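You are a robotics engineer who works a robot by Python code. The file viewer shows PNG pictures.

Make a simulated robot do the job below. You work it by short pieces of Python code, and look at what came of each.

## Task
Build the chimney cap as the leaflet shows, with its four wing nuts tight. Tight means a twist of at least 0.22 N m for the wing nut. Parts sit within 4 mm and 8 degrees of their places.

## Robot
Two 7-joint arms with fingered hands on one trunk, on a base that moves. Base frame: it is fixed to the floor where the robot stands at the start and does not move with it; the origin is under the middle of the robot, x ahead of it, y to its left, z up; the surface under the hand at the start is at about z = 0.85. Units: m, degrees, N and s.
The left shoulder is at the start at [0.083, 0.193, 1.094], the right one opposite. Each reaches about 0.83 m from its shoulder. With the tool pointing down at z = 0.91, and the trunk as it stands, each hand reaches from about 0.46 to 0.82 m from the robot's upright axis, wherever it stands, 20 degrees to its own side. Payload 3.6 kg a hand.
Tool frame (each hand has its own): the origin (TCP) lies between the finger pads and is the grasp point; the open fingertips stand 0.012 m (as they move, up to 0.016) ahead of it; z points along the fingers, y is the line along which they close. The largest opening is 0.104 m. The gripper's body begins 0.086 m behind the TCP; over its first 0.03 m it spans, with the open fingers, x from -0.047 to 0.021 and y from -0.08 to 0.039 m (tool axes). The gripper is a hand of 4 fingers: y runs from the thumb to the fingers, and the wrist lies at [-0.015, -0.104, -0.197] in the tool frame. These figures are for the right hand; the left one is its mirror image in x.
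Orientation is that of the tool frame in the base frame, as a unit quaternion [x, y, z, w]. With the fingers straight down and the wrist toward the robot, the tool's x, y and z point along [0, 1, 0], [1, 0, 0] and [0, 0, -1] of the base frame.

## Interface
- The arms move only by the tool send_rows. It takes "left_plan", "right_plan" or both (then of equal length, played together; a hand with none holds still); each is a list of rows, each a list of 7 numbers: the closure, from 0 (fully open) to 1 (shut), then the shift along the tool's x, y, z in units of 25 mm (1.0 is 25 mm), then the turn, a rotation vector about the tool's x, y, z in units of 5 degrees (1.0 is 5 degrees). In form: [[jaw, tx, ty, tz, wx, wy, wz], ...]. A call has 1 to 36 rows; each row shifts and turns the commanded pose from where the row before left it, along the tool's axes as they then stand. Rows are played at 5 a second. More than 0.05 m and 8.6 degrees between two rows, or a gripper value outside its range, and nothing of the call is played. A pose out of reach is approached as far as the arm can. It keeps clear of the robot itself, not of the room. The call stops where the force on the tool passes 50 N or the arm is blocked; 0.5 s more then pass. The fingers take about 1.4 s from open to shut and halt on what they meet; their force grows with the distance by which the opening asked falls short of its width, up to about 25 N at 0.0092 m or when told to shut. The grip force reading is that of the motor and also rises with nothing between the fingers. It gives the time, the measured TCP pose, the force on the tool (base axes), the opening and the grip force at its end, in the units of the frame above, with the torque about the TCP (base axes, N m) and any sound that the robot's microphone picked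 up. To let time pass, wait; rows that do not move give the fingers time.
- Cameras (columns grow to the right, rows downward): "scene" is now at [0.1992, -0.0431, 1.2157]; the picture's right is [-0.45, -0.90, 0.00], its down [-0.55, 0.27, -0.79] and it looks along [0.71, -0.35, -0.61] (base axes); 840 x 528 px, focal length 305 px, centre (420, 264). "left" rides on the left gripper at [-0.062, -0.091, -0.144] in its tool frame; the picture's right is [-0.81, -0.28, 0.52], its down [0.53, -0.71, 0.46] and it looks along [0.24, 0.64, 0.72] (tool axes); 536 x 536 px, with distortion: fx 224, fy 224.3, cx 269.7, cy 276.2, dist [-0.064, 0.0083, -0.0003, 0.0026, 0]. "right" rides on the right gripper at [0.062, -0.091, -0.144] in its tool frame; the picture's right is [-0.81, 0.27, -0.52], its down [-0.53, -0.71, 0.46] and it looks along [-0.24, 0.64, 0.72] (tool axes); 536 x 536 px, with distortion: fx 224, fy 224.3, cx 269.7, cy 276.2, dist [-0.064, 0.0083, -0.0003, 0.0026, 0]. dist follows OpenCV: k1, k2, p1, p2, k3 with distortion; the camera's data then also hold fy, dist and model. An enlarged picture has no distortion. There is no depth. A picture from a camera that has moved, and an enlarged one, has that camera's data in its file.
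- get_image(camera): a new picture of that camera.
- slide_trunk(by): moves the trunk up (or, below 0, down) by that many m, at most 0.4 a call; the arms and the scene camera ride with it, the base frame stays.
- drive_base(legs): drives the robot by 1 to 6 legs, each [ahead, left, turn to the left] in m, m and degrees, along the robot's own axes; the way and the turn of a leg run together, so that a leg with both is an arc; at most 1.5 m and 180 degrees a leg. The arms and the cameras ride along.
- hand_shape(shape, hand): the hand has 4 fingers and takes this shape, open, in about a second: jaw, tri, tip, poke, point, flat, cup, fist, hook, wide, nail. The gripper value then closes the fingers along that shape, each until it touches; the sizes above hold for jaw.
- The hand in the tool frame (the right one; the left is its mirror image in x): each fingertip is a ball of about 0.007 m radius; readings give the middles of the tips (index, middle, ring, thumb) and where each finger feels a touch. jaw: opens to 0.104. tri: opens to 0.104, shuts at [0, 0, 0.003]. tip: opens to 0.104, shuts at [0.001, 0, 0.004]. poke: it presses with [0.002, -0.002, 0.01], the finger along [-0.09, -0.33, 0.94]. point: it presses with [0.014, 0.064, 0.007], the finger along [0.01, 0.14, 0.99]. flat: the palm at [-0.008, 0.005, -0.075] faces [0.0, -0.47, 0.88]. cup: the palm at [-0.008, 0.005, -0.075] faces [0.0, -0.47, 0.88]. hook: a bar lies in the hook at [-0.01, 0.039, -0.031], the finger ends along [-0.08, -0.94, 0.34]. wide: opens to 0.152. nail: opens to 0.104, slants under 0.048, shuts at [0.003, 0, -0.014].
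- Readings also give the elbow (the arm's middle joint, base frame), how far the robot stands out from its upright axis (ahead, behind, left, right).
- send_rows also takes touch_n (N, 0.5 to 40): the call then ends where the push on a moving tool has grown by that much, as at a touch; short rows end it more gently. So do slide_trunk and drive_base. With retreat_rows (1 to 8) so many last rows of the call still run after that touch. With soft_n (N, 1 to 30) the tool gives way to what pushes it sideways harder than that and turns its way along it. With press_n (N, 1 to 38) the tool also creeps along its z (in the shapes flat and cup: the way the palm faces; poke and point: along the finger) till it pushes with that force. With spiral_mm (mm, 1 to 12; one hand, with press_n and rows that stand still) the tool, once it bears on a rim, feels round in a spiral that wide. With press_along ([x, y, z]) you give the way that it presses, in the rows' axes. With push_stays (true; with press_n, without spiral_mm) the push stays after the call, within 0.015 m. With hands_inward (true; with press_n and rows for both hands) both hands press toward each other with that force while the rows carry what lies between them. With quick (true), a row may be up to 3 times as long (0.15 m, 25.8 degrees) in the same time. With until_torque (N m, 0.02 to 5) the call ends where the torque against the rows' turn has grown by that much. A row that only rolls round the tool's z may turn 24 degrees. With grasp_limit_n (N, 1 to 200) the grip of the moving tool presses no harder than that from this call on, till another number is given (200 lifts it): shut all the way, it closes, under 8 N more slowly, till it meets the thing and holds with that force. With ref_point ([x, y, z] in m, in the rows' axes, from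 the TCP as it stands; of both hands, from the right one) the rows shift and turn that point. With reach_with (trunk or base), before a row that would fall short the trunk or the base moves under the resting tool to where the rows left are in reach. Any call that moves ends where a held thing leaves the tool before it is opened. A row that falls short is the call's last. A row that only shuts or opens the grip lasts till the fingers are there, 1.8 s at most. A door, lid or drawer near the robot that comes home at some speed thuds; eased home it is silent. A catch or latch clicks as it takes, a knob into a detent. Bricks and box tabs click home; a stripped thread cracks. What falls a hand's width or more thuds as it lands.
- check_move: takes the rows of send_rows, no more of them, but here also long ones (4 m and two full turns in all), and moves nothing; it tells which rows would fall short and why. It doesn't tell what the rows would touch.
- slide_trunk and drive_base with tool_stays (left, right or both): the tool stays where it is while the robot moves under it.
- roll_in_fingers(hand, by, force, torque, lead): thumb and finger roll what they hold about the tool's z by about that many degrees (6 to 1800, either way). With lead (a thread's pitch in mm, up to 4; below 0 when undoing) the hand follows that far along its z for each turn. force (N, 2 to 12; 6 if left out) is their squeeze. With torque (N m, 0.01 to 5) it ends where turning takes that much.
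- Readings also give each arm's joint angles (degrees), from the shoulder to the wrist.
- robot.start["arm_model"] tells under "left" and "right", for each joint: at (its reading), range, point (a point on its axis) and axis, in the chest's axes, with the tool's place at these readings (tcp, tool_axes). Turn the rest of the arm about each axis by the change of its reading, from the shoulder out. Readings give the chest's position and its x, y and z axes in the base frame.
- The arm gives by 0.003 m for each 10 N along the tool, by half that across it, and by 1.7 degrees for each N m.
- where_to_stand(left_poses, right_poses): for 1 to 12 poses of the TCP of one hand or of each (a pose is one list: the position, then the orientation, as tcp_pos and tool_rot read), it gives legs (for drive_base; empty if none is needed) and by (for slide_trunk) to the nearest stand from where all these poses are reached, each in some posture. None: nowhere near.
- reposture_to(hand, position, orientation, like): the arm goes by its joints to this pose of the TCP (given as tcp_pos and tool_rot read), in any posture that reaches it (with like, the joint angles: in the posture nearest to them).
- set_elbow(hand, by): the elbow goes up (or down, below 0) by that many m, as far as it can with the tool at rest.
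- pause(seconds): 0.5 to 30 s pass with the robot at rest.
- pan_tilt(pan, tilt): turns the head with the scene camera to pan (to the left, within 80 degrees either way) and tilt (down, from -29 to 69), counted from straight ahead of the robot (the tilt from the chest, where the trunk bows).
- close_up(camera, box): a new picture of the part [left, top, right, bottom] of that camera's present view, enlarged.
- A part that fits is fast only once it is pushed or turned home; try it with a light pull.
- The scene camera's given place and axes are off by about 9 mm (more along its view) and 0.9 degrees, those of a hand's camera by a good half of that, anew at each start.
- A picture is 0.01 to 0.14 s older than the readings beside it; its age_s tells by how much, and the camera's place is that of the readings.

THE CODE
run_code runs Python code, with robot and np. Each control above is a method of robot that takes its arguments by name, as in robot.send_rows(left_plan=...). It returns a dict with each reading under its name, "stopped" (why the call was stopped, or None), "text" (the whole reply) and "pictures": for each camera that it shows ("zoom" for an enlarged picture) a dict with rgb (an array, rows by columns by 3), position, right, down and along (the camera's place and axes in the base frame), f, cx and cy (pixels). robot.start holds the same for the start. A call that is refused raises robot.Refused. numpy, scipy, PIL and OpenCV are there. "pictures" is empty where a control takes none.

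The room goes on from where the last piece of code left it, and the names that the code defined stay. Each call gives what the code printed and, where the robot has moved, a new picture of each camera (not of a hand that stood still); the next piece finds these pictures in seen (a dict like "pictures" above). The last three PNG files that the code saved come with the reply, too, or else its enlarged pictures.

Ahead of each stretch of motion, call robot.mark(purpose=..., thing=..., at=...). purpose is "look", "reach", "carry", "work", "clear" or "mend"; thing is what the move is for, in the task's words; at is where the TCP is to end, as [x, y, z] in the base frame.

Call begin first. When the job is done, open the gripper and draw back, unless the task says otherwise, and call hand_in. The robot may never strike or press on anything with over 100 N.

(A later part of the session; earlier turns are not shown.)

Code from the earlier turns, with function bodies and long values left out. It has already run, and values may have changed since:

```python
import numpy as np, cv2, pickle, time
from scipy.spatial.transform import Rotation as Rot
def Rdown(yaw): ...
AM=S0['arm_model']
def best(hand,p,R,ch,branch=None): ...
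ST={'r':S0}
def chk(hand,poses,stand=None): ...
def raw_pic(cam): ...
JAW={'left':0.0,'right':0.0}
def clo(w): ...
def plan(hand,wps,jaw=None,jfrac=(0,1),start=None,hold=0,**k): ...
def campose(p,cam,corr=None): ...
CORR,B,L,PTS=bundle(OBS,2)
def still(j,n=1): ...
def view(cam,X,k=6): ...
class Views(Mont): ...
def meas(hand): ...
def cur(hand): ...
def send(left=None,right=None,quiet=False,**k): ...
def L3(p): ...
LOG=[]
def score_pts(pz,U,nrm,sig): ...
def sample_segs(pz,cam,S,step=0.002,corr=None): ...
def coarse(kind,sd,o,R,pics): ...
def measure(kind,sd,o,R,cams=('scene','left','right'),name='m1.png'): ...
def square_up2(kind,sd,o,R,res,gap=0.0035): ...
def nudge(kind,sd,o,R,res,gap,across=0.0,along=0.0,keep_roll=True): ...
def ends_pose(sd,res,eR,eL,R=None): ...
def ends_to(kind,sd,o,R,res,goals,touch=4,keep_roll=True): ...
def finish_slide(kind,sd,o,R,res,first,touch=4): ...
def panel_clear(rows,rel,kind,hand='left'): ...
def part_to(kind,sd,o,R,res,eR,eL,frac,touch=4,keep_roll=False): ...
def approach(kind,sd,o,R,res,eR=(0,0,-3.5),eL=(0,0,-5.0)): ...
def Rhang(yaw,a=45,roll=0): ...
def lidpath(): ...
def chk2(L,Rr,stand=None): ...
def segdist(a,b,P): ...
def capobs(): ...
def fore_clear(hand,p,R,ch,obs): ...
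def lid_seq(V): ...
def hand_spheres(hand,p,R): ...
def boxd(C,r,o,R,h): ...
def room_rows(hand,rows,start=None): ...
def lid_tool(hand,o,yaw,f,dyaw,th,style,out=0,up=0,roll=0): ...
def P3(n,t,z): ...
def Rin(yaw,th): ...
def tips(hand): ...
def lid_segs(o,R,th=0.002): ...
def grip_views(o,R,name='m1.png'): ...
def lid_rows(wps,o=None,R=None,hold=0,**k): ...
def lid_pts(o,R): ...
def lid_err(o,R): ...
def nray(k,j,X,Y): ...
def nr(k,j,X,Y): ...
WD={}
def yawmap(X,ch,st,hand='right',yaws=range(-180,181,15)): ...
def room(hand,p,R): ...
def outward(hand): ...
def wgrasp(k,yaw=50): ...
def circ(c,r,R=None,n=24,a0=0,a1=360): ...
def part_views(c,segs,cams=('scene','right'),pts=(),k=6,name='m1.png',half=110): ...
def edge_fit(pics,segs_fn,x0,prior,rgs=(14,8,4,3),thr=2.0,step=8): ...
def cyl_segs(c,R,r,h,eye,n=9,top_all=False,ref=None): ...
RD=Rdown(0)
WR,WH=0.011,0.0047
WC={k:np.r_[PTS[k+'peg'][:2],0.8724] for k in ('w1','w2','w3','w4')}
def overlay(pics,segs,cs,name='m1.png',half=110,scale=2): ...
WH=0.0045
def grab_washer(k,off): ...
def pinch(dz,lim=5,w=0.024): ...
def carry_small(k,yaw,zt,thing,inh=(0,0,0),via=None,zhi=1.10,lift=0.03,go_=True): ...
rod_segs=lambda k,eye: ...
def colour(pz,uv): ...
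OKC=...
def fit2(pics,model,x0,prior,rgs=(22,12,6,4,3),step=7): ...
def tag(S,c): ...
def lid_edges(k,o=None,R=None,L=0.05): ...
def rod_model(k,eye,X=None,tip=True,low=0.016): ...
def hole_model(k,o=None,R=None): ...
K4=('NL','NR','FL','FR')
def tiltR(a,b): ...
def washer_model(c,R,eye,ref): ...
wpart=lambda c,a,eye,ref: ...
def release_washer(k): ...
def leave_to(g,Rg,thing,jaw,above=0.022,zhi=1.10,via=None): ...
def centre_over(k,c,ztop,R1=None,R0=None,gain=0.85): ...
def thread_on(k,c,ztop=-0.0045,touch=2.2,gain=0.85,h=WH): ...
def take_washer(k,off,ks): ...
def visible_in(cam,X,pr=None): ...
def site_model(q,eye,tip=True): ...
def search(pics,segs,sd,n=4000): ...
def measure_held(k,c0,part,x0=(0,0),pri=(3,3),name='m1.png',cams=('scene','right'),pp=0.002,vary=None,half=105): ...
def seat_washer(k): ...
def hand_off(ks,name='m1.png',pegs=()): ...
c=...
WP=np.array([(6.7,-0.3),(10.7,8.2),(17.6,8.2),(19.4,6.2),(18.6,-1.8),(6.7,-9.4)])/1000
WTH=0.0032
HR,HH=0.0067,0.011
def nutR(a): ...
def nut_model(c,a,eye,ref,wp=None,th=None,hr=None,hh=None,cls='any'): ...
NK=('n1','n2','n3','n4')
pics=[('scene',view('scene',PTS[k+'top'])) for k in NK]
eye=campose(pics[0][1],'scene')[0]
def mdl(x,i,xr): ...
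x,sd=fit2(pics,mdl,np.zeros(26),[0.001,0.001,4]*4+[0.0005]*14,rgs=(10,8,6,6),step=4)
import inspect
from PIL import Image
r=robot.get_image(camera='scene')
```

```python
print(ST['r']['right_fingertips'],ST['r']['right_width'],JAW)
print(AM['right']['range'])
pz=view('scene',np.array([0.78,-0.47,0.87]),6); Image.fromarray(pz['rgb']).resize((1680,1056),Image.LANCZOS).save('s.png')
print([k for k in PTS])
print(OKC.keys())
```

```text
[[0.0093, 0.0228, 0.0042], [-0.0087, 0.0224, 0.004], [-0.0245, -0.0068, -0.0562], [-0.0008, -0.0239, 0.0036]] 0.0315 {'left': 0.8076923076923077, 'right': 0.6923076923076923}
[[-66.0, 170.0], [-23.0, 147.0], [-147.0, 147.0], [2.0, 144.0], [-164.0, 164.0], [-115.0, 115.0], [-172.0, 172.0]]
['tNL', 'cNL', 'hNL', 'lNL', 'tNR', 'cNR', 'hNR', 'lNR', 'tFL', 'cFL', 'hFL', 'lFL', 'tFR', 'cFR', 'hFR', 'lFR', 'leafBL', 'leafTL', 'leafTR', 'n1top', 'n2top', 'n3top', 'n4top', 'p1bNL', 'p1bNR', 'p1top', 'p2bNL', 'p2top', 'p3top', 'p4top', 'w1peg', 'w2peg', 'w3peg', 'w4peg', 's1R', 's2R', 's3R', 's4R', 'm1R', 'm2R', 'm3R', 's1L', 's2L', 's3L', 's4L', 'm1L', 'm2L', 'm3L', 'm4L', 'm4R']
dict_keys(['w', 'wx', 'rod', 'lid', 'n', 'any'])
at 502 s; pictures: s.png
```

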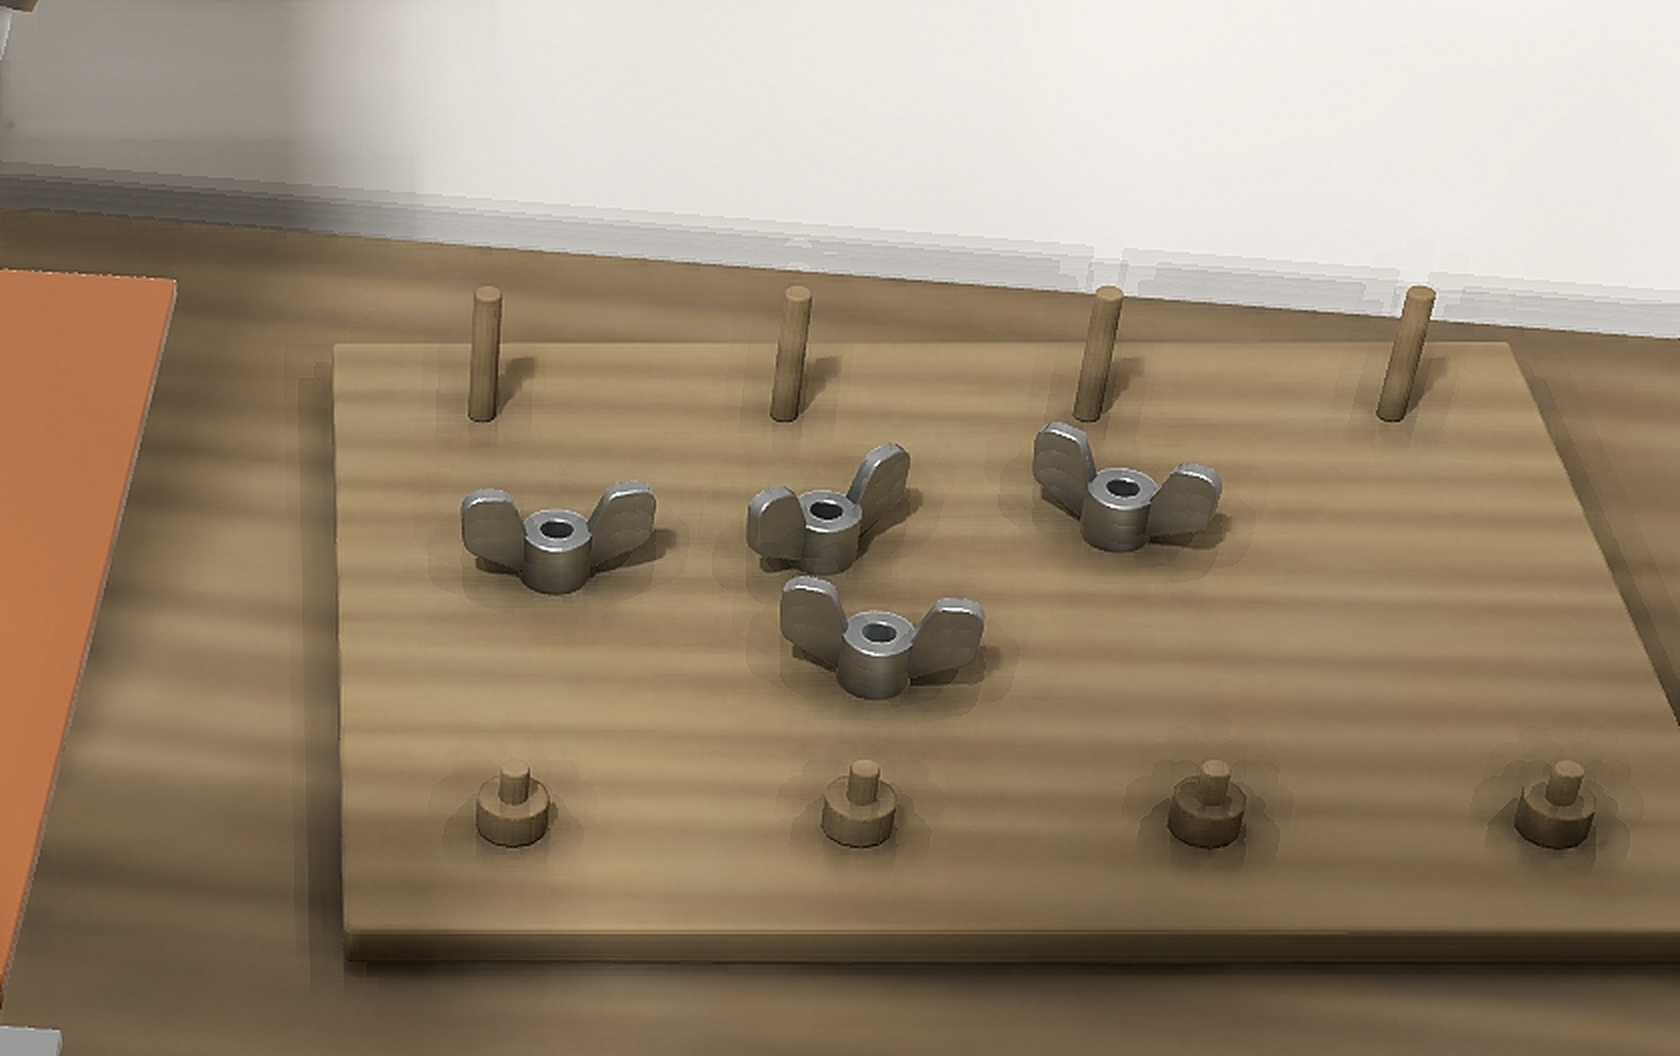

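```python
def nut_grasp(n,z=0.8740):
    Rg=Rdown(WD[n]-90); return np.r_[PTS[n+'top'][:2],z]-Rg@np.array([0,0.0014,0]),Rg
g,Rg=nut_grasp('n1')
print([np.round(PTS['p%dtop'%i],3) for i in (1,2,3,4)], room('right',g,Rg))
r=leave_to(g,Rg,'wing nut',clo(0.030),above=0.026)
seat_washer('NR')
```

```text
[array([ 0.846, -0.409,  0.981]), array([ 0.835, -0.474,  0.981]), array([ 0.825, -0.538,  0.981]), array([ 0.814, -0.602,  0.981])] (np.float64(0.0652041195141211), np.float64(0.10484943822728535), np.float64(0.05890990279848343), np.float64(0.24441700704894065))
26 room 36 32 57 252
stopped: None clock 507.2 base [0.0187, -0.288, 36.1] chest [0.053, -0.26, 1.1951]
right p [0.7859, -0.4107, 0.9009] yaw -4.2 z [-0.    -0.003 -1.   ] F [0.4, -0.3, -0.5] T [-0.04, 0.0, -0.01] w 0.0309 grip 0.1 q [-38.3, 112.9, 35.3, 76.6, 69.9, -39.5, 66.2]
   right_mean force : [0.08, -0.29, -0.57]
edges per picture {0: 56} within 1.5 px 55/56
NR washer off its place by [ 0.1 -0.1 -0. ]
at 507 s; pictures: scene, right, 2495_zoom.png
```

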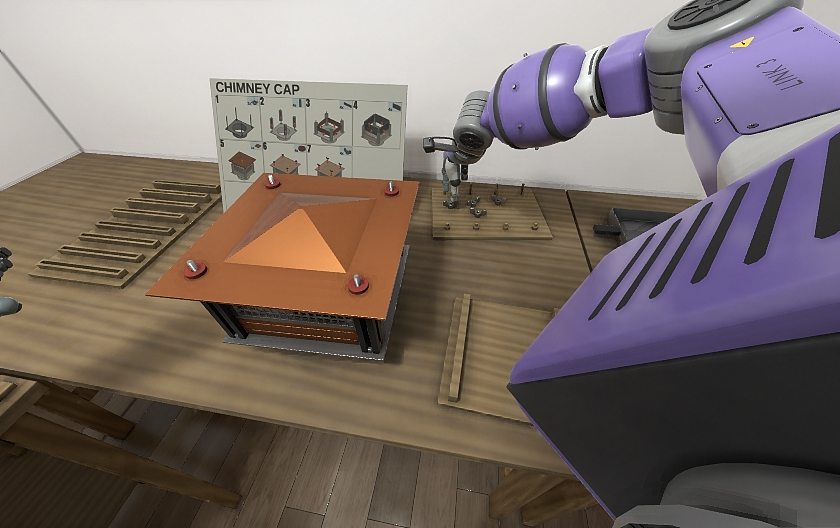

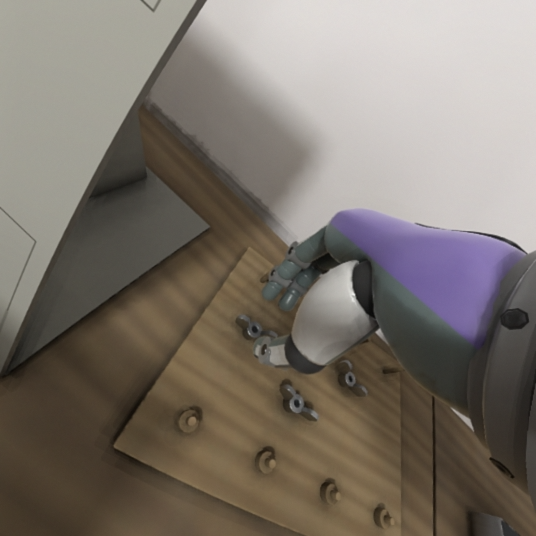

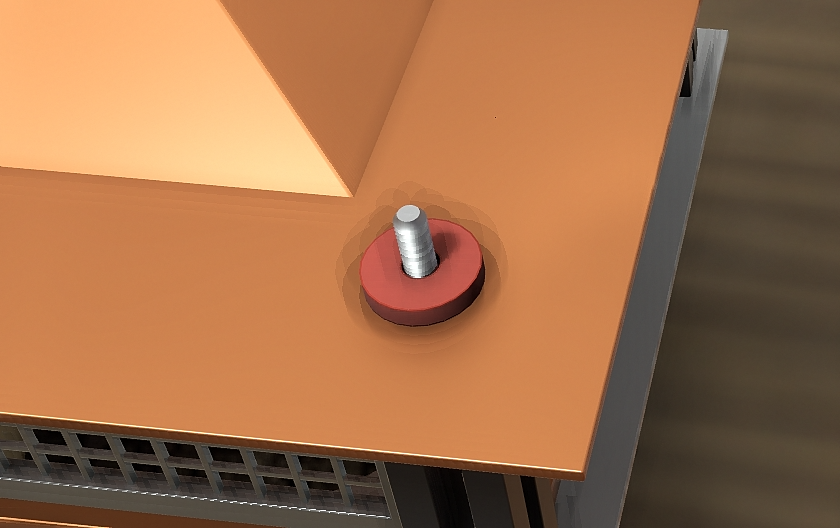

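```python
def nut_off(ns,name='m1.png',pegs=()):
    C=[PTS[n+'top'] for n in ns]+[WC[k] for k in pegs]
    pics=[('right',view('right',c,4.5)) for c in C]; eye=campose(pics[0][1],'right')[0]; m=len(ns)
    def mdl(x,i,xr):
        if i>=m: return tag(circ(C[i]+x[:3]+[0,0,0.0025],0.0026,RD,6),'any')
        return nut_model(C[i]+x[:3],(0,0,WD[ns[i]]+x[3+i]),eye,(C[i]+xr[:3],(0,0,WD[ns[i]]+xr[3+i])))
    x0=np.zeros(3+m); d,_=search(pics,[[s[:2] for s in mdl(x0,i,x0)] for i in range(len(C))],np.array([0.0015,0.0015,0.0004])); x0[:3]=d
    x,sd=fit2(pics,mdl,x0,np.r_[0.0015,0.0015,0.0004,[3]*m],rgs=(7,5,4,3))
    overlay(pics,[[s[:2] for s in mdl(x,i,x)] for i in range(len(C))],C,name,half=100)
    print('offset mm',np.round(x[:3]*1000,1),'wing turn',np.round(x[3:],1)); return x
x=nut_off(['n1','n3','n4'])
```

```text
edges per picture {0: 82, 1: 96, 2: 86} within 1.5 px 178/264
offset mm [-0.9 -0.1  0.5] wing turn [ 2.2  1.2 -5.6]
at 507 s; pictures: m1.png
```

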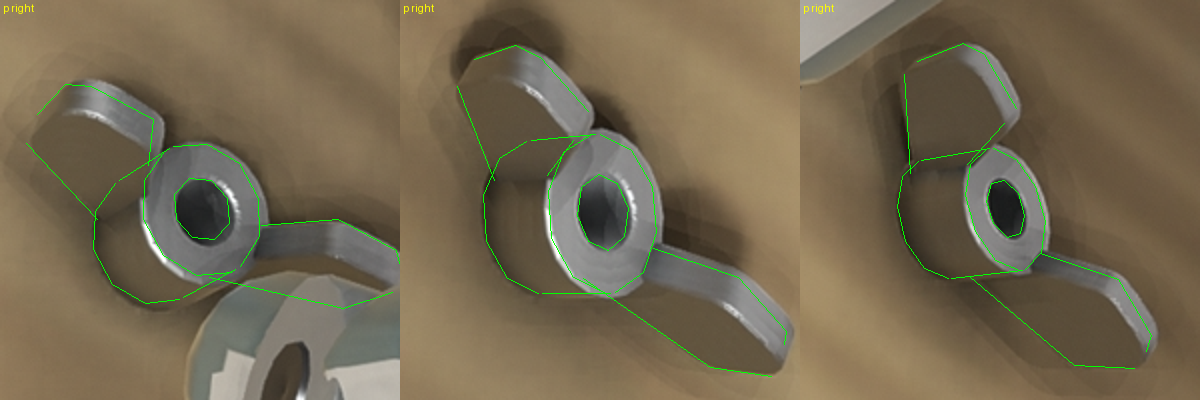

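```python
WD['n1']+=2.0; WD['n3']+=1.2; WD['n4']-=5.0; HR=0.0069; WTH=0.0037
def nut_down(n,x,z=0.8742):
    g,Rg=nut_grasp(n,z); g=g+x[:3]+Rg@np.array([0,0.0003,0]); p,R=cur('right')
    robot.mark(purpose='reach',thing='wing nut',at=L3(g))
    rows=plan('right',[(np.r_[g[:2],g[2]+0.012],Rg),(g,Rg)],v=0.005,w=2,acc=0.003,blend=0.004,hold=1,jaw=clo(0.026))
    r=send(right=rows,touch_n=2.5); print('miss mm',np.round(Rg.T@(meas('right')[0]-g)*1000,1)); return r
r=nut_down('n1',x)
c=PTS['n1top']+x[:3]
part_views(c,[],cams=('right','scene'));
```

```text
stopped: None clock 509.0 base [0.0187, -0.288, 36.1] chest [0.053, -0.26, 1.1951]
right p [0.7842, -0.4121, 0.8746] yaw -2.4 z [ 0.001 -0.001 -1.   ] F [0.0, -0.5, 0.8] T [0.01, 0.0, 0.0] w 0.0247 grip 0.2 q [-42.4, 114.0, 34.8, 75.2, 69.0, -34.8, 67.4]
miss mm [-0.2  0.4  0.1]
at 509 s; pictures: scene, right, m1.png
```

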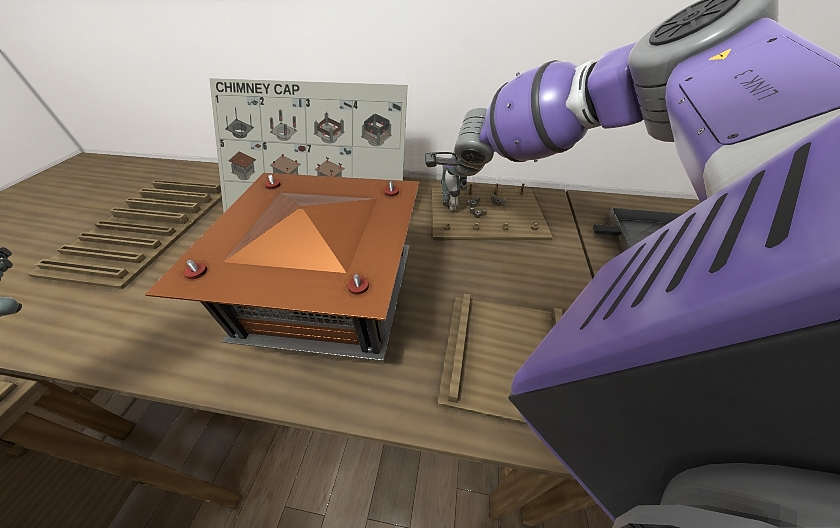

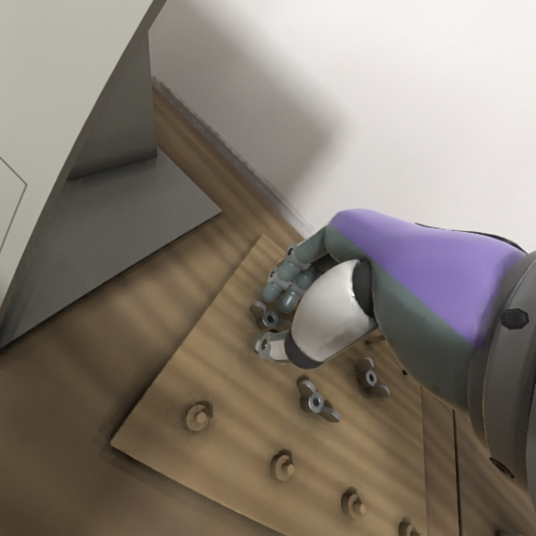

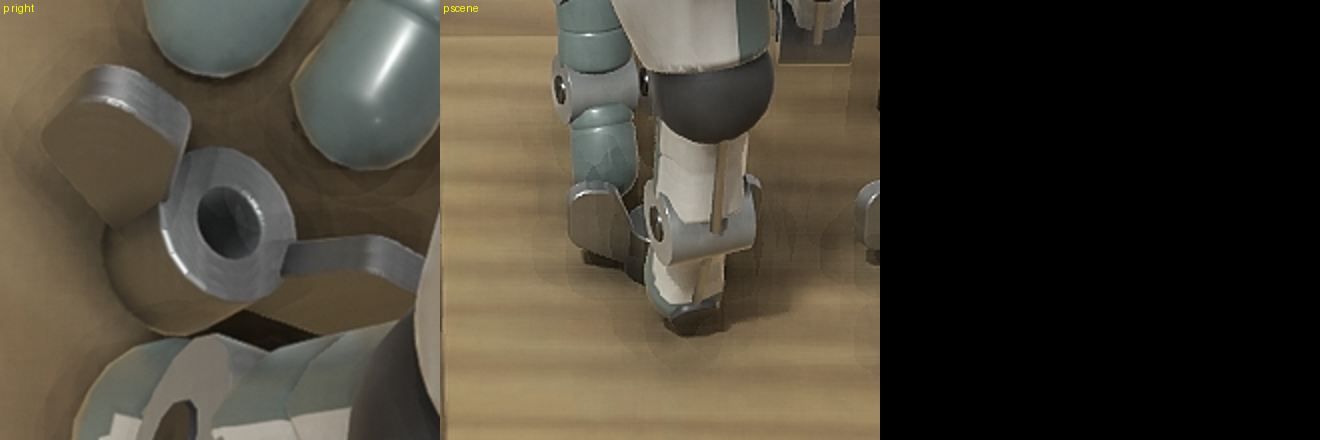

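```python
r=send(right=[[clo(0.02),0,0,0.0005/0.025,0,0,0]]+still(1.0,2),grasp_limit_n=7); print(r['right_fingertips']); print(r['text'][:1800])
p,R=meas('right'); c=p+R@np.array([0,0.001,0.001])
pics=[('right',view('right',c,4.5))]; eye=campose(pics[0][1],'right')[0]
overlay(pics,[[s[:2] for s in nut_model(PTS['n1top']+x[:3],(0,0,WD['n1']),eye,None)]],[c],half=200);
```

```text
stopped: None clock 510.8 base [0.0187, -0.288, 36.1] chest [0.0529, -0.26, 1.1951]
right p [0.7853, -0.4124, 0.874] yaw -2.4 z [ 0.001 -0.001 -1.   ] F [0.2, 0.2, 0.7] T [0.03, 0.01, -0.01] w 0.0056 grip 4.8 q [-42.5, 113.9, 34.8, 75.2, 68.9, -34.6, 67.4]
   right_mean force : [-0.03, -0.12, 0.4]
   right_touch : [[0.0068, 0.0066, 0.0041], [-0.0065, 0.0026, 0.0044], None, [0.0014, -0.0045, 0.0042]]
[[0.0093, 0.0124, 0.0039], [-0.0088, 0.0082, 0.0039], [-0.025, -0.0064, -0.0577], [-0.0007, -0.011, 0.0037]]
clock: 510.8
left_tcp_pos: [0.3995, 0.0845, 1.0953]
left_tool_rot: [0.807, 0.199, 0.082, 0.55]
left_ft_force: [-0.4, -0.3, 0.1]
left_mean force: [0.17, 0.09, -0.34]
left_torque: [0.0, 0.01, 0.0]
left_width: 0.0193
left_finger_force: 0.0
left_shape: jaw
left_fingertips: [[-0.0056, 0.0162, 0.0041], [0.0106, 0.017, 0.0042], [0.028, 0.0182, 0.0014], [0.0003, -0.0181, 0.0027]]
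left_joint angles: [107.8, 39.5, -96.5, 61.9, 16.7, 82.1, 78.5]
left_elbow: [0.0589, 0.2008, 1.1424]
right_tcp_pos: [0.7853, -0.4124, 0.874]
right_tool_rot: [0.722, 0.692, 0.0, 0.001]
right_ft_force: [0.2, 0.2, 0.7]
right_mean force: [-0.03, -0.12, 0.4]
right_torque: [0.03, 0.01, -0.01]
right_width: 0.0056
right_finger_force: 4.8
right_shape: tri
right_fingertips: [[0.0093, 0.0124, 0.0039], [-0.0088, 0.0082, 0.0039], [-0.025, -0.0064, -0.0577], [-0.0007, -0.011, 0.0037]]
right_touch: [[0.0068, 0.0066, 0.0041], [-0.0065, 0.0026, 0.0044], -, [0.0014, -0.0045, 0.0042]]
right_joint angles: [-42.5, 113.9, 34.8, 75.2, 68.9, -34.6, 67.4]
right_elbow: [0.4573, -0.5462, 1.2124]
right joints allow a turn about the tool's z of: [80.0, -10.0]
trunk travel left (down, up): [-0.419, 0.117]
robot x, y, heading: [0.0187, -0.288, 36.1]
stands out: [0.643, 0.26, 0.433, 0.612]
chest position: [0.0529, -0.26, 1.1951]
chest axes: [[0.7204, 0.5293, -0.4481], [-0.5921, 0.8059, -0.0001], [0.3611, 0.2654, 0.894]]
head pan, tilt: [-44.9, 45.0]
at 511 s; pictures: scene, right
```

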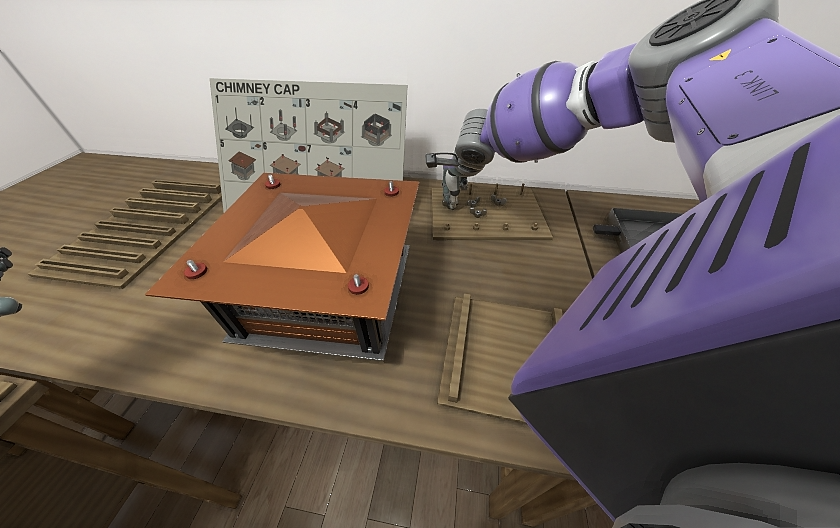

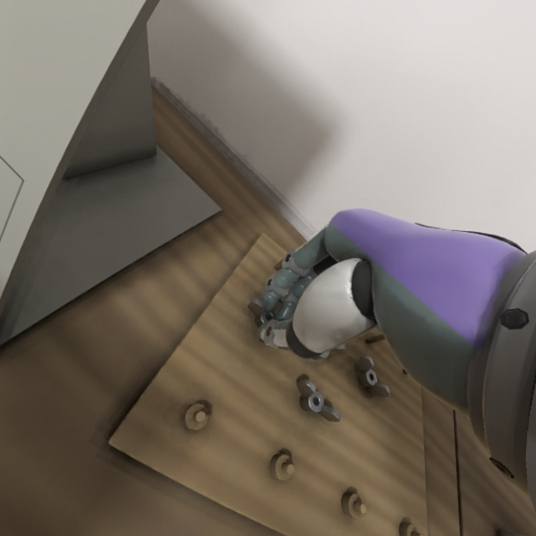

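```python
def held_nut(c0,yaws,cams=('right','scene'),name='m1.png',half=130,pri=(3,3,6),pp=0.002):
    pics=[(cam,view(cam,c0,4.5 if cam=='right' else 6)) for cam in cams]; eyes=[campose(pz,cam)[0] for cam,pz in pics]; bs=(-1e9,)
    for yw in yaws:
        a0=(0,0,yw); d,sc=search(pics[:1],[[s[:2] for s in nut_model(c0,a0,eyes[0],None)]],np.array([pp,pp,0.0005]))
        if sc>bs[0]: bs=(sc,d,yw)
    X0=np.r_[bs[1],0,0,bs[2]]
    mdl=lambda x,i,xr:nut_model(c0+x[:3],x[3:],eyes[i],(c0+xr[:3],xr[3:]))
    x,sd=fit2(pics[:1],mdl,X0,np.r_[pp,pp,0.0005,pri],rgs=(7,5,4,3))
    overlay(pics,[[s[:2] for s in mdl(x,i,x)] for i in range(len(pics))],[c0]*len(pics),name,half=half)
    p,R=meas('right'); print('in hand',np.round(R.T@(c0+x[:3]-p)*1000,1),'angles',np.round(x[3:],1)); return c0+x[:3],x[3:]
c,a=held_nut(p+R@np.array([0.003,0.001,0.001]),np.arange(55,120,6),half=150)
```

```text
edges per picture {0: 93} within 1.5 px 74/93
in hand [ 1.6 -1.8  0.7] angles [-5.9  0.8 90.2]
at 511 s; pictures: m1.png
```

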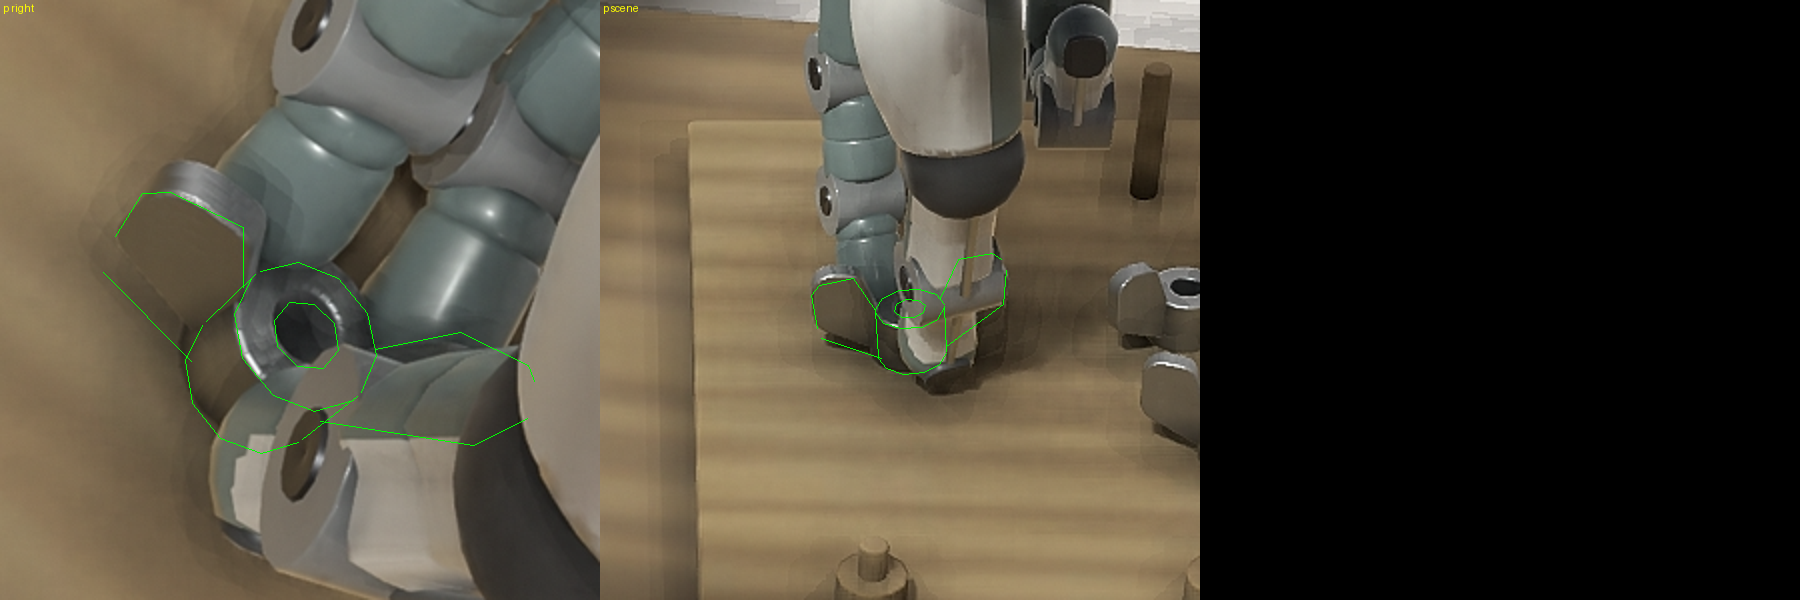

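```python
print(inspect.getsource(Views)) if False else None
def ball(c,r,eye,n=16):
    v=c-eye; v/=np.linalg.norm(v); a=np.cross(v,[0,0,1.]); a/=np.linalg.norm(a); return circ(c,r,np.array([a,np.cross(v,a),v]).T,n)
p,R=meas('right'); c0=p+R@np.array([0.002,0,0.001])
pics=[('right',view('right',c0,6)),('scene',view('scene',c0,6))]; S=[]
for cam,pz in pics:
    eye=campose(pz,cam)[0]; T=tips('right'); s=[]
    for i in (0,1,3): s+=ball(T[i],0.007,eye)
    for t in ST['r']['right_touch']:
        if t: s+=ball(p+R@np.array(t),0.0003,eye,6)
    s+=circ(p+R@np.array([0.0037,0.001,0.001]),0.0032,RD,12)
    S.append([q[:2] for q in s])
overlay(pics,S,[c0,c0],half=200); print(CORR)
```

```text
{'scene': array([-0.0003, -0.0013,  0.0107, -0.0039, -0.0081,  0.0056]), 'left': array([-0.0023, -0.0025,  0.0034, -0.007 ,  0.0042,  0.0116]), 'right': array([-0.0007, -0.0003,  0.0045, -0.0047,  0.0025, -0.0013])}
at 511 s; pictures: none, as the robot has not moved
```

View m1.png

```text
The path m1.png is not an absolute path, it should start with `/`. Maybe you meant /m1.png?
```

```python
im=Image.open('m1.png'); print(im.size); im.crop((0,0,1600,800)).save('m2.png')
```

```text
(2400, 800)
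at 511 s; pictures: m2.png
```

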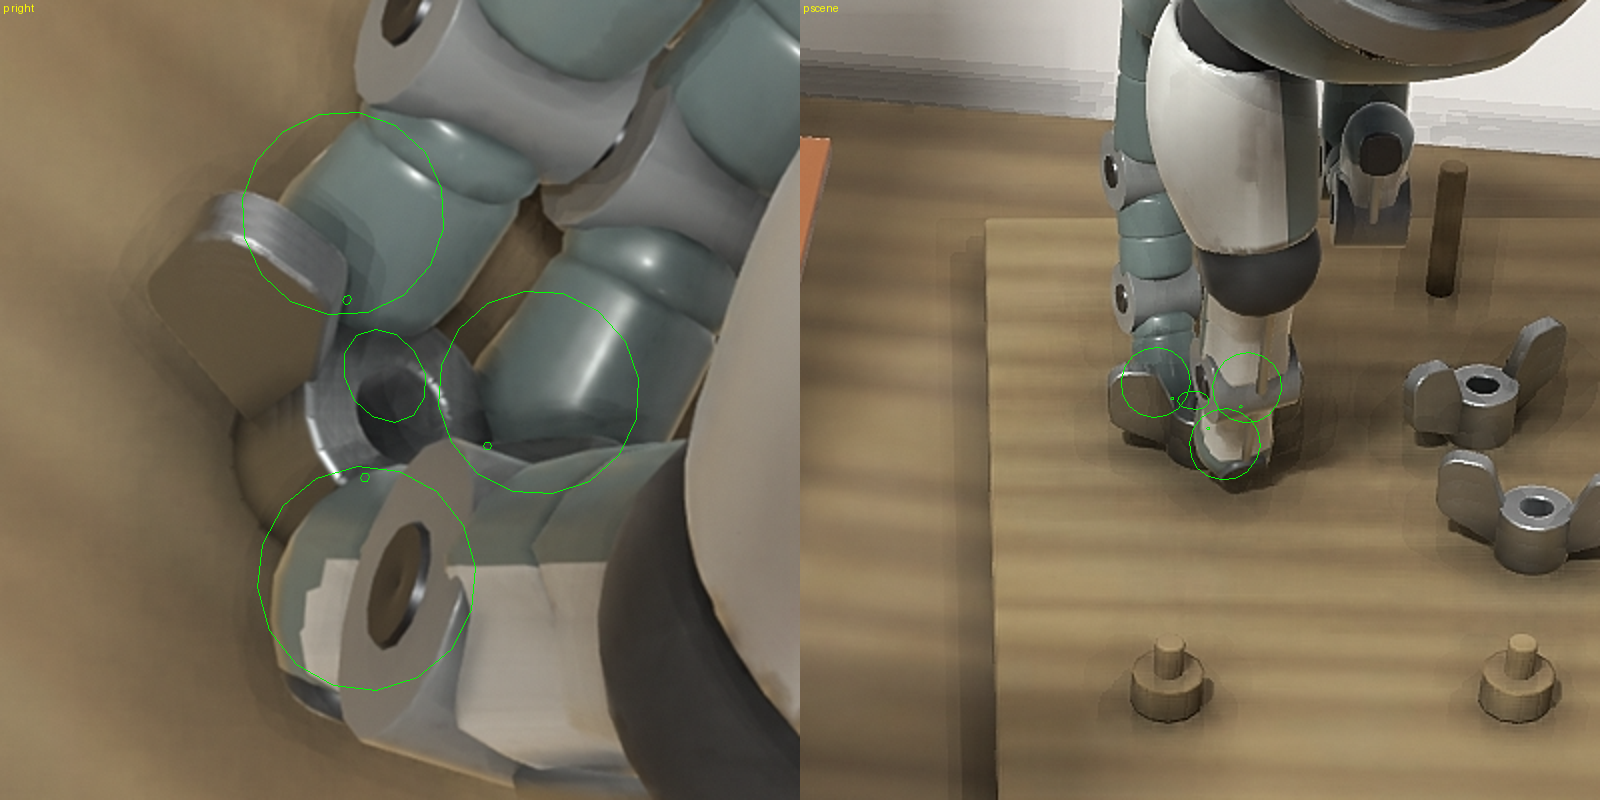

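```python
def overlay(pics,segs,cs,name='m1.png',half=110,scale=2):
    m=Views(half,scale,min(3 if half*2*scale<=660 else 2,max(len(pics),1)))
    for (cam,pz),S,c in zip(pics,segs,cs): m.addv('p',cam,pz,c,segs=S,pts=[])
    m.save(name); return m
for cam in ('scene','left'):
    e=campose(raw_pic(cam),cam)[0]; print(cam,np.round(e,3),{k:(round(float(np.degrees(np.arctan2(*(e-PTS['t'+k])[1::-1])))%360),round(float(np.degrees(np.arcsin((e-PTS['t'+k])[2]/np.linalg.norm(e-PTS['t'+k])))))) for k in K4})
CL,rl=hand_spheres('left',*meas('left'))
t=PTS['tNL']+[0,0,0.012]
for yw in (30,15,0,-15,-30,-45,-60):
    C,rr=hand_spheres('right',t,Rdown(yw)); print(yw,'hands apart mm',round(1000*(np.linalg.norm(C[:,None]-CL[None],axis=2)-rr[:,None]-rl[None]).min()))
for y0 in (120,150):
    ps=[(np.r_[0.70,-0.32,1.12],Rdown(50)),(t+[0,0,0.05],Rdown(y0)),(t,Rdown(y0))]+[(t,Rdown(y)) for y in np.arange(y0-15,-61,-15)]
    print(y0,chk('right',ps)['text'][:900])
```

```text
scene [ 0.183 -0.251  1.292] {'NL': (219, 34), 'NR': (189, 46), 'FL': (200, 26), 'FR': (178, 30)}
left [0.274 0.208 1.078] {'NL': (128, 4), 'NR': (107, 3), 'FL': (142, 2), 'FR': (124, 2)}
30 hands apart mm 98
15 hands apart mm 90
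0 hands apart mm 67
-15 hands apart mm 51
-30 hands apart mm 46
-45 hands apart mm 50
-60 hands apart mm 59
120 right hand would fall short: row 10, 11, 12, 13, 14, 15 (row 10: joint 2 at its end (1 is at the shoulder); short by 0.001 m and 14.0 degrees; another posture of the arm reaches the last pose; with reach_with the robot looks for a place from which the rows are in reach)
right fingertips at the last pose, as now bent (base frame): [[0.471, -0.038, 1.066], [0.454, -0.043, 1.066], [0.432, -0.039, 1.128], [0.451, -0.023, 1.067]]
150 right hand would fall short: row 2, 3, 12, 13, 14, 15, 16, 17 (row 2: joint 2 at its end (1 is at the shoulder); short by 0.017 m and 5.0 degrees; another posture of the arm reaches the last pose; with reach_with the robot looks for a place from which the rows are in reach)
right fingertips at the last pose, as now bent (base frame): [[0.471, -0.038, 1.066], [0.454, -0.043, 1.066], [0.432, -0.039, 1.128], [0.451, -0.023, 1.067]]
at 511 s; pictures: scene
```

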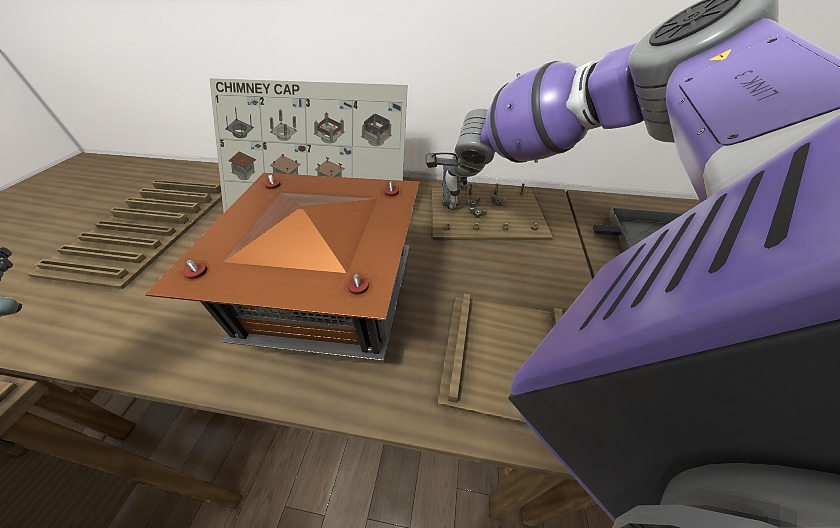

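```python
rr=ST['r']; CH=(np.array(rr['chest position']),np.array(rr['chest axes']).T)
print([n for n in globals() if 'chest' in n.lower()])
for k in ('NL','FL','FR','NR'):
    t=PTS['t'+k]+[0,0,0.012]; print(k)
    for yw in range(210,-61,-30):
        m,q=best('right',t,Rdown(yw),CH,branch=-1); m2,q2=best('right',t,Rdown(yw),CH,branch=1)
        print('  ',yw,round(m),None if q is None else np.round(q).astype(int),round(m2),None if q2 is None else np.round(q2).astype(int))
for k,y0s in (('NL',(135,)),('FL',(90,105,120)),('FR',(120,135,150)),('NR',(150,180,210))):
    t=PTS['t'+k]+[0,0,0.012]
    for y0 in y0s:
        ys=np.arange(y0-10,-61,-10)
        ps=[(np.r_[0.70,-0.32,1.12],Rdown(y0*0.4)),(t+[0,0,0.05],Rdown(y0)),(t,Rdown(y0))]+[(t,Rdown(y)) for y in ys]
        print(k,y0,chk('right',ps)['text'].split('\n')[0][:230])
```

```text
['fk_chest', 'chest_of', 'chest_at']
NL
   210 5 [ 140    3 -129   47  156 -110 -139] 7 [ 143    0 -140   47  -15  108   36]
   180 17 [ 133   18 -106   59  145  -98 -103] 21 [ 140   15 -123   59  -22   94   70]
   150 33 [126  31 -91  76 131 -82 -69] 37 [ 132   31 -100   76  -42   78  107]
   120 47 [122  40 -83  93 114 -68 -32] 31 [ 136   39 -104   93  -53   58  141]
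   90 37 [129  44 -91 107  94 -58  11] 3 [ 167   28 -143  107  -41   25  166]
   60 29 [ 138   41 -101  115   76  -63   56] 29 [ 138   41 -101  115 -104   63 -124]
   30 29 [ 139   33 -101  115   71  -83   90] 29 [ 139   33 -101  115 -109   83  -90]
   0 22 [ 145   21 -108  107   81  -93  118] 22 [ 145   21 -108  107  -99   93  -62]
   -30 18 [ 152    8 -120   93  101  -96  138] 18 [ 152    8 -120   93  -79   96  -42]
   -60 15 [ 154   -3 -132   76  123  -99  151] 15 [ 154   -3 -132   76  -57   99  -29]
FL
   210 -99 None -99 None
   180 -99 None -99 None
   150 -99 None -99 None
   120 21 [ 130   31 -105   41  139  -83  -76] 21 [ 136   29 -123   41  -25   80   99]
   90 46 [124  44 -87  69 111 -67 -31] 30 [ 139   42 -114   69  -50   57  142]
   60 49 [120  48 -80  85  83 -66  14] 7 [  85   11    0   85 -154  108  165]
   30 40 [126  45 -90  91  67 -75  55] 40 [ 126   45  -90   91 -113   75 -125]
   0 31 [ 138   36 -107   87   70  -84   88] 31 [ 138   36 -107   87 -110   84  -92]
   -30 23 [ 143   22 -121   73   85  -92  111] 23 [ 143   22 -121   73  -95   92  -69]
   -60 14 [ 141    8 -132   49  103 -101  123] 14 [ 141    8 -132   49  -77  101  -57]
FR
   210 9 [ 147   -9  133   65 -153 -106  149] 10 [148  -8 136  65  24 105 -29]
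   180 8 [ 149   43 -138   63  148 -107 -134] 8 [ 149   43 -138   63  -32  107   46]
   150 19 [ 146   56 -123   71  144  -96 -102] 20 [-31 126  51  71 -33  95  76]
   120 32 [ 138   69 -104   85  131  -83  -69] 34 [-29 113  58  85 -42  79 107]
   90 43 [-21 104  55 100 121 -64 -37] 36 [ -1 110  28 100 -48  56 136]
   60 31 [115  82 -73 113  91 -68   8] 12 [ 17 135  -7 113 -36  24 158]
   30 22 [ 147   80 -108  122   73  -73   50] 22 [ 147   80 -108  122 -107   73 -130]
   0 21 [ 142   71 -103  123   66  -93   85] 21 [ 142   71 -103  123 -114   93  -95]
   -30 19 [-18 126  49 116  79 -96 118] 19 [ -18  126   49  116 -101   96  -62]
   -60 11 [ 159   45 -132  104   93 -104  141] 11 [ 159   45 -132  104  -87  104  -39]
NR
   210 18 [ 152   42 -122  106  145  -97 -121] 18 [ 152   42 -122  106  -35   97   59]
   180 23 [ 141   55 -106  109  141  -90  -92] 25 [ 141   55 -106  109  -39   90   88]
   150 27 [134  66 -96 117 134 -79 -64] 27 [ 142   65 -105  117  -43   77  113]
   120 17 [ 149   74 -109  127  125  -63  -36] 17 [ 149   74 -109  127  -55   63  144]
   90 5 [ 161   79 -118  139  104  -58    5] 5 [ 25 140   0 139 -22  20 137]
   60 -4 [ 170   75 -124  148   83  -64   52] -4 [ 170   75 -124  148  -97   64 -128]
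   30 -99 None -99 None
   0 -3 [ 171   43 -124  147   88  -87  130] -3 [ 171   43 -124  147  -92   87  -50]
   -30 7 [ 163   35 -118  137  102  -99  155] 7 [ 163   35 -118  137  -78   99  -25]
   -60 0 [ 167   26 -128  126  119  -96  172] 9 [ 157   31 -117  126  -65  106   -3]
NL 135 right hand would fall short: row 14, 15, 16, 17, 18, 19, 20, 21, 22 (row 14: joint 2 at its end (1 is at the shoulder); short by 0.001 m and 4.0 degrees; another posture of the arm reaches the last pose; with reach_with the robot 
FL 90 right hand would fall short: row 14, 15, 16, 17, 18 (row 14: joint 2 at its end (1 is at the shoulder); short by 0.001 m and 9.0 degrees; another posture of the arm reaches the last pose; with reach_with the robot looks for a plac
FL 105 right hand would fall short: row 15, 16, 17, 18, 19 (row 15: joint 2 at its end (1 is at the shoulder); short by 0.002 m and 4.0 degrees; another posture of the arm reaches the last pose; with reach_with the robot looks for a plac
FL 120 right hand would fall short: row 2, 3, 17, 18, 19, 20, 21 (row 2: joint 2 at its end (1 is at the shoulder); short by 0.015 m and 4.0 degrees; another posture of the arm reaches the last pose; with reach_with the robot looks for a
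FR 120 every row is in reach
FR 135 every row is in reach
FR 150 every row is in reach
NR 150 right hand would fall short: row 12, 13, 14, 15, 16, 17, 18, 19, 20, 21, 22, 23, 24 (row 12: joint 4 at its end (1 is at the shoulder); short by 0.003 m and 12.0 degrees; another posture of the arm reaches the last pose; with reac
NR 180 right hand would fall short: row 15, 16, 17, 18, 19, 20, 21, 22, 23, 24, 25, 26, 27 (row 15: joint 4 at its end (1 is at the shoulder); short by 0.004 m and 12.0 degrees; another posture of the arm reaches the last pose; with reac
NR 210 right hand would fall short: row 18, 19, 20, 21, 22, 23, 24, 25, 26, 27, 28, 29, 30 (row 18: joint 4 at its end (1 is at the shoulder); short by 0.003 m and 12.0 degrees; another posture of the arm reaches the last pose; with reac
at 511 s; pictures: scene
```

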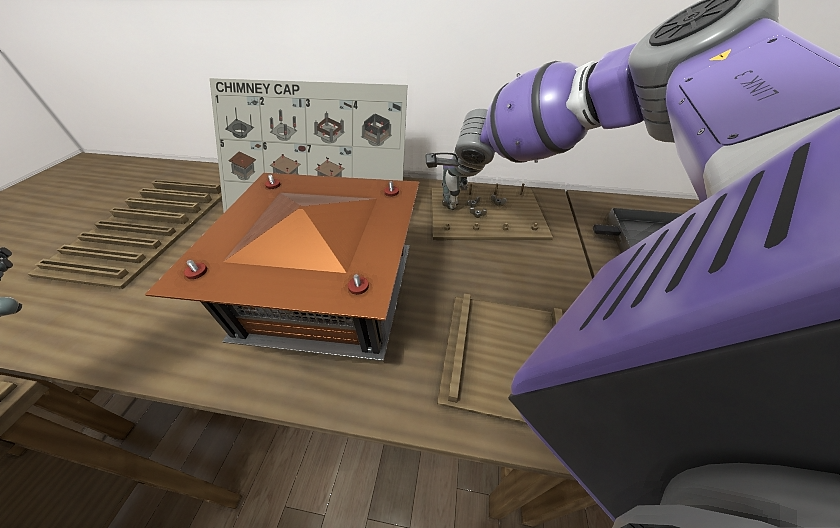

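```python
t,Rt=carry_small('FR',110,1.0785,'wing nut',inh=(0.002,0.0),zhi=1.11)
print(ST['r']['right_touch'])
p,R=meas('right'); c0=p+R@np.array([0.002,-0.001,0.001]); cm=(c0+PTS['tFR'])/2
part_views(cm,[],cams=('scene','right','left'),half=150);
```

```text
25 room 28 38 44 243
stopped: stopped in row 4 (right hand): the held thing left the tool; the commanded pose is now the measured one clock 512.0 base [0.0188, -0.288, 36.1] chest [0.0526, -0.2611, 1.1947]
right p [0.7843, -0.4122, 0.8975] yaw -1.8 z [ 0.003 -0.003 -1.   ] F [-0.4, 0.5, 0.0] T [-0.01, 0.03, -0.03] w 0.0001 grip 5.8 q [-37.9, 112.4, 34.5, 76.9, 70.4, -37.5, 63.7]
   stopped in row 4 (right hand) : the held thing left the tool; the commanded pose is now the measured one
Traceback (most recent call last):
  File "code248", line 1, in <module>
    t,Rt=carry_small('FR',110,1.0785,'wing nut',inh=(0.002,0.0),zhi=1.11)
         ~~~~~~~~~~~^^^^^^^^^^^^^^^^^^^^^^^^^^^^^^^^^^^^^^^^^^^^^^^^^^^^^
  File "code208", line 12, in carry_small
    r=send(right=rows); assert not r['stopped']; print(r['right_fingertips'],r['right_elbow']); return t,Rt
                               ^^^^^^^^^^^^^^^^
AssertionError
at 512 s; pictures: scene, right
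```

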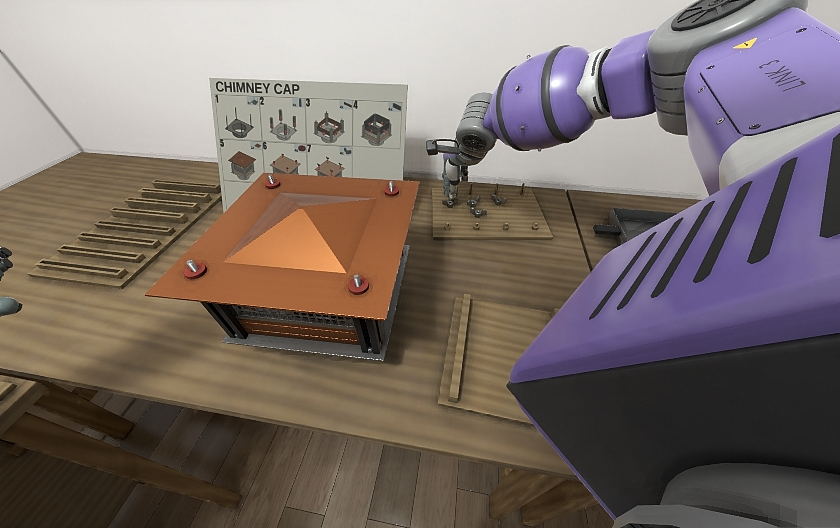

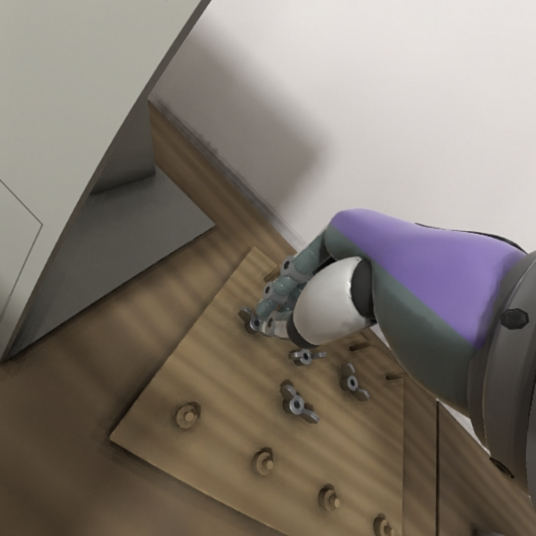

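```python
print(ST['r']['right_fingertips'],ST['r'].get('right_touch')); print(LOG[-1][:600])
part_views(PTS['n1top'],[],cams=('scene','right'),half=180);
```

```text
[[0.0088, 0.005, 0.0041], [-0.0076, 0.0038, 0.0033], [-0.0258, -0.0067, -0.0564], [0.0002, -0.0054, 0.0029]] None
clock: 512.0
left_tcp_pos: [0.4004, 0.0834, 1.0951]
left_tool_rot: [0.807, 0.199, 0.082, 0.55]
left_ft_force: [-0.5, -0.5, 0.6]
left_torque: [-0.06, 0.01, -0.02]
left_width: 0.0193
left_finger_force: 0.1
left_shape: jaw
left_fingertips: [[-0.0056, 0.0162, 0.0041], [0.0106, 0.017, 0.0042], [0.028, 0.0182, 0.0014], [0.0003, -0.0181, 0.0027]]
left_joint angles: [107.8, 39.5, -96.5, 61.9, 16.7, 82.0, 78.5]
left_elbow: [0.0547, 0.2004, 1.1445]
right_tcp_pos: [0.7843, -0.4122, 0.8975]
right_tool_rot: [0.718, 0.696, 0.0, 0.002]
right_ft_force: [-0.4, 0.5, 0.0]
right_torque: [-0.01, 0.03, -0.03]
right
at 512 s; pictures: none, as the robot has not moved
```

```python
def part_views(c,segs,cams=('scene','right'),pts=(),k=6,name='m1.png',half=110):
    m=Views(half,2,min(len(cams),3 if half<=165 else 2))
    for cam in cams: m.addv('p',cam,view(cam,c,k if cam!='right' else 4.5),c,segs=segs,pts=list(pts))
    m.save(name); return m
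part_views(PTS['n1top'],[],cams=('scene','right'),half=180);
```

```text
at 512 s; pictures: m1.png
```

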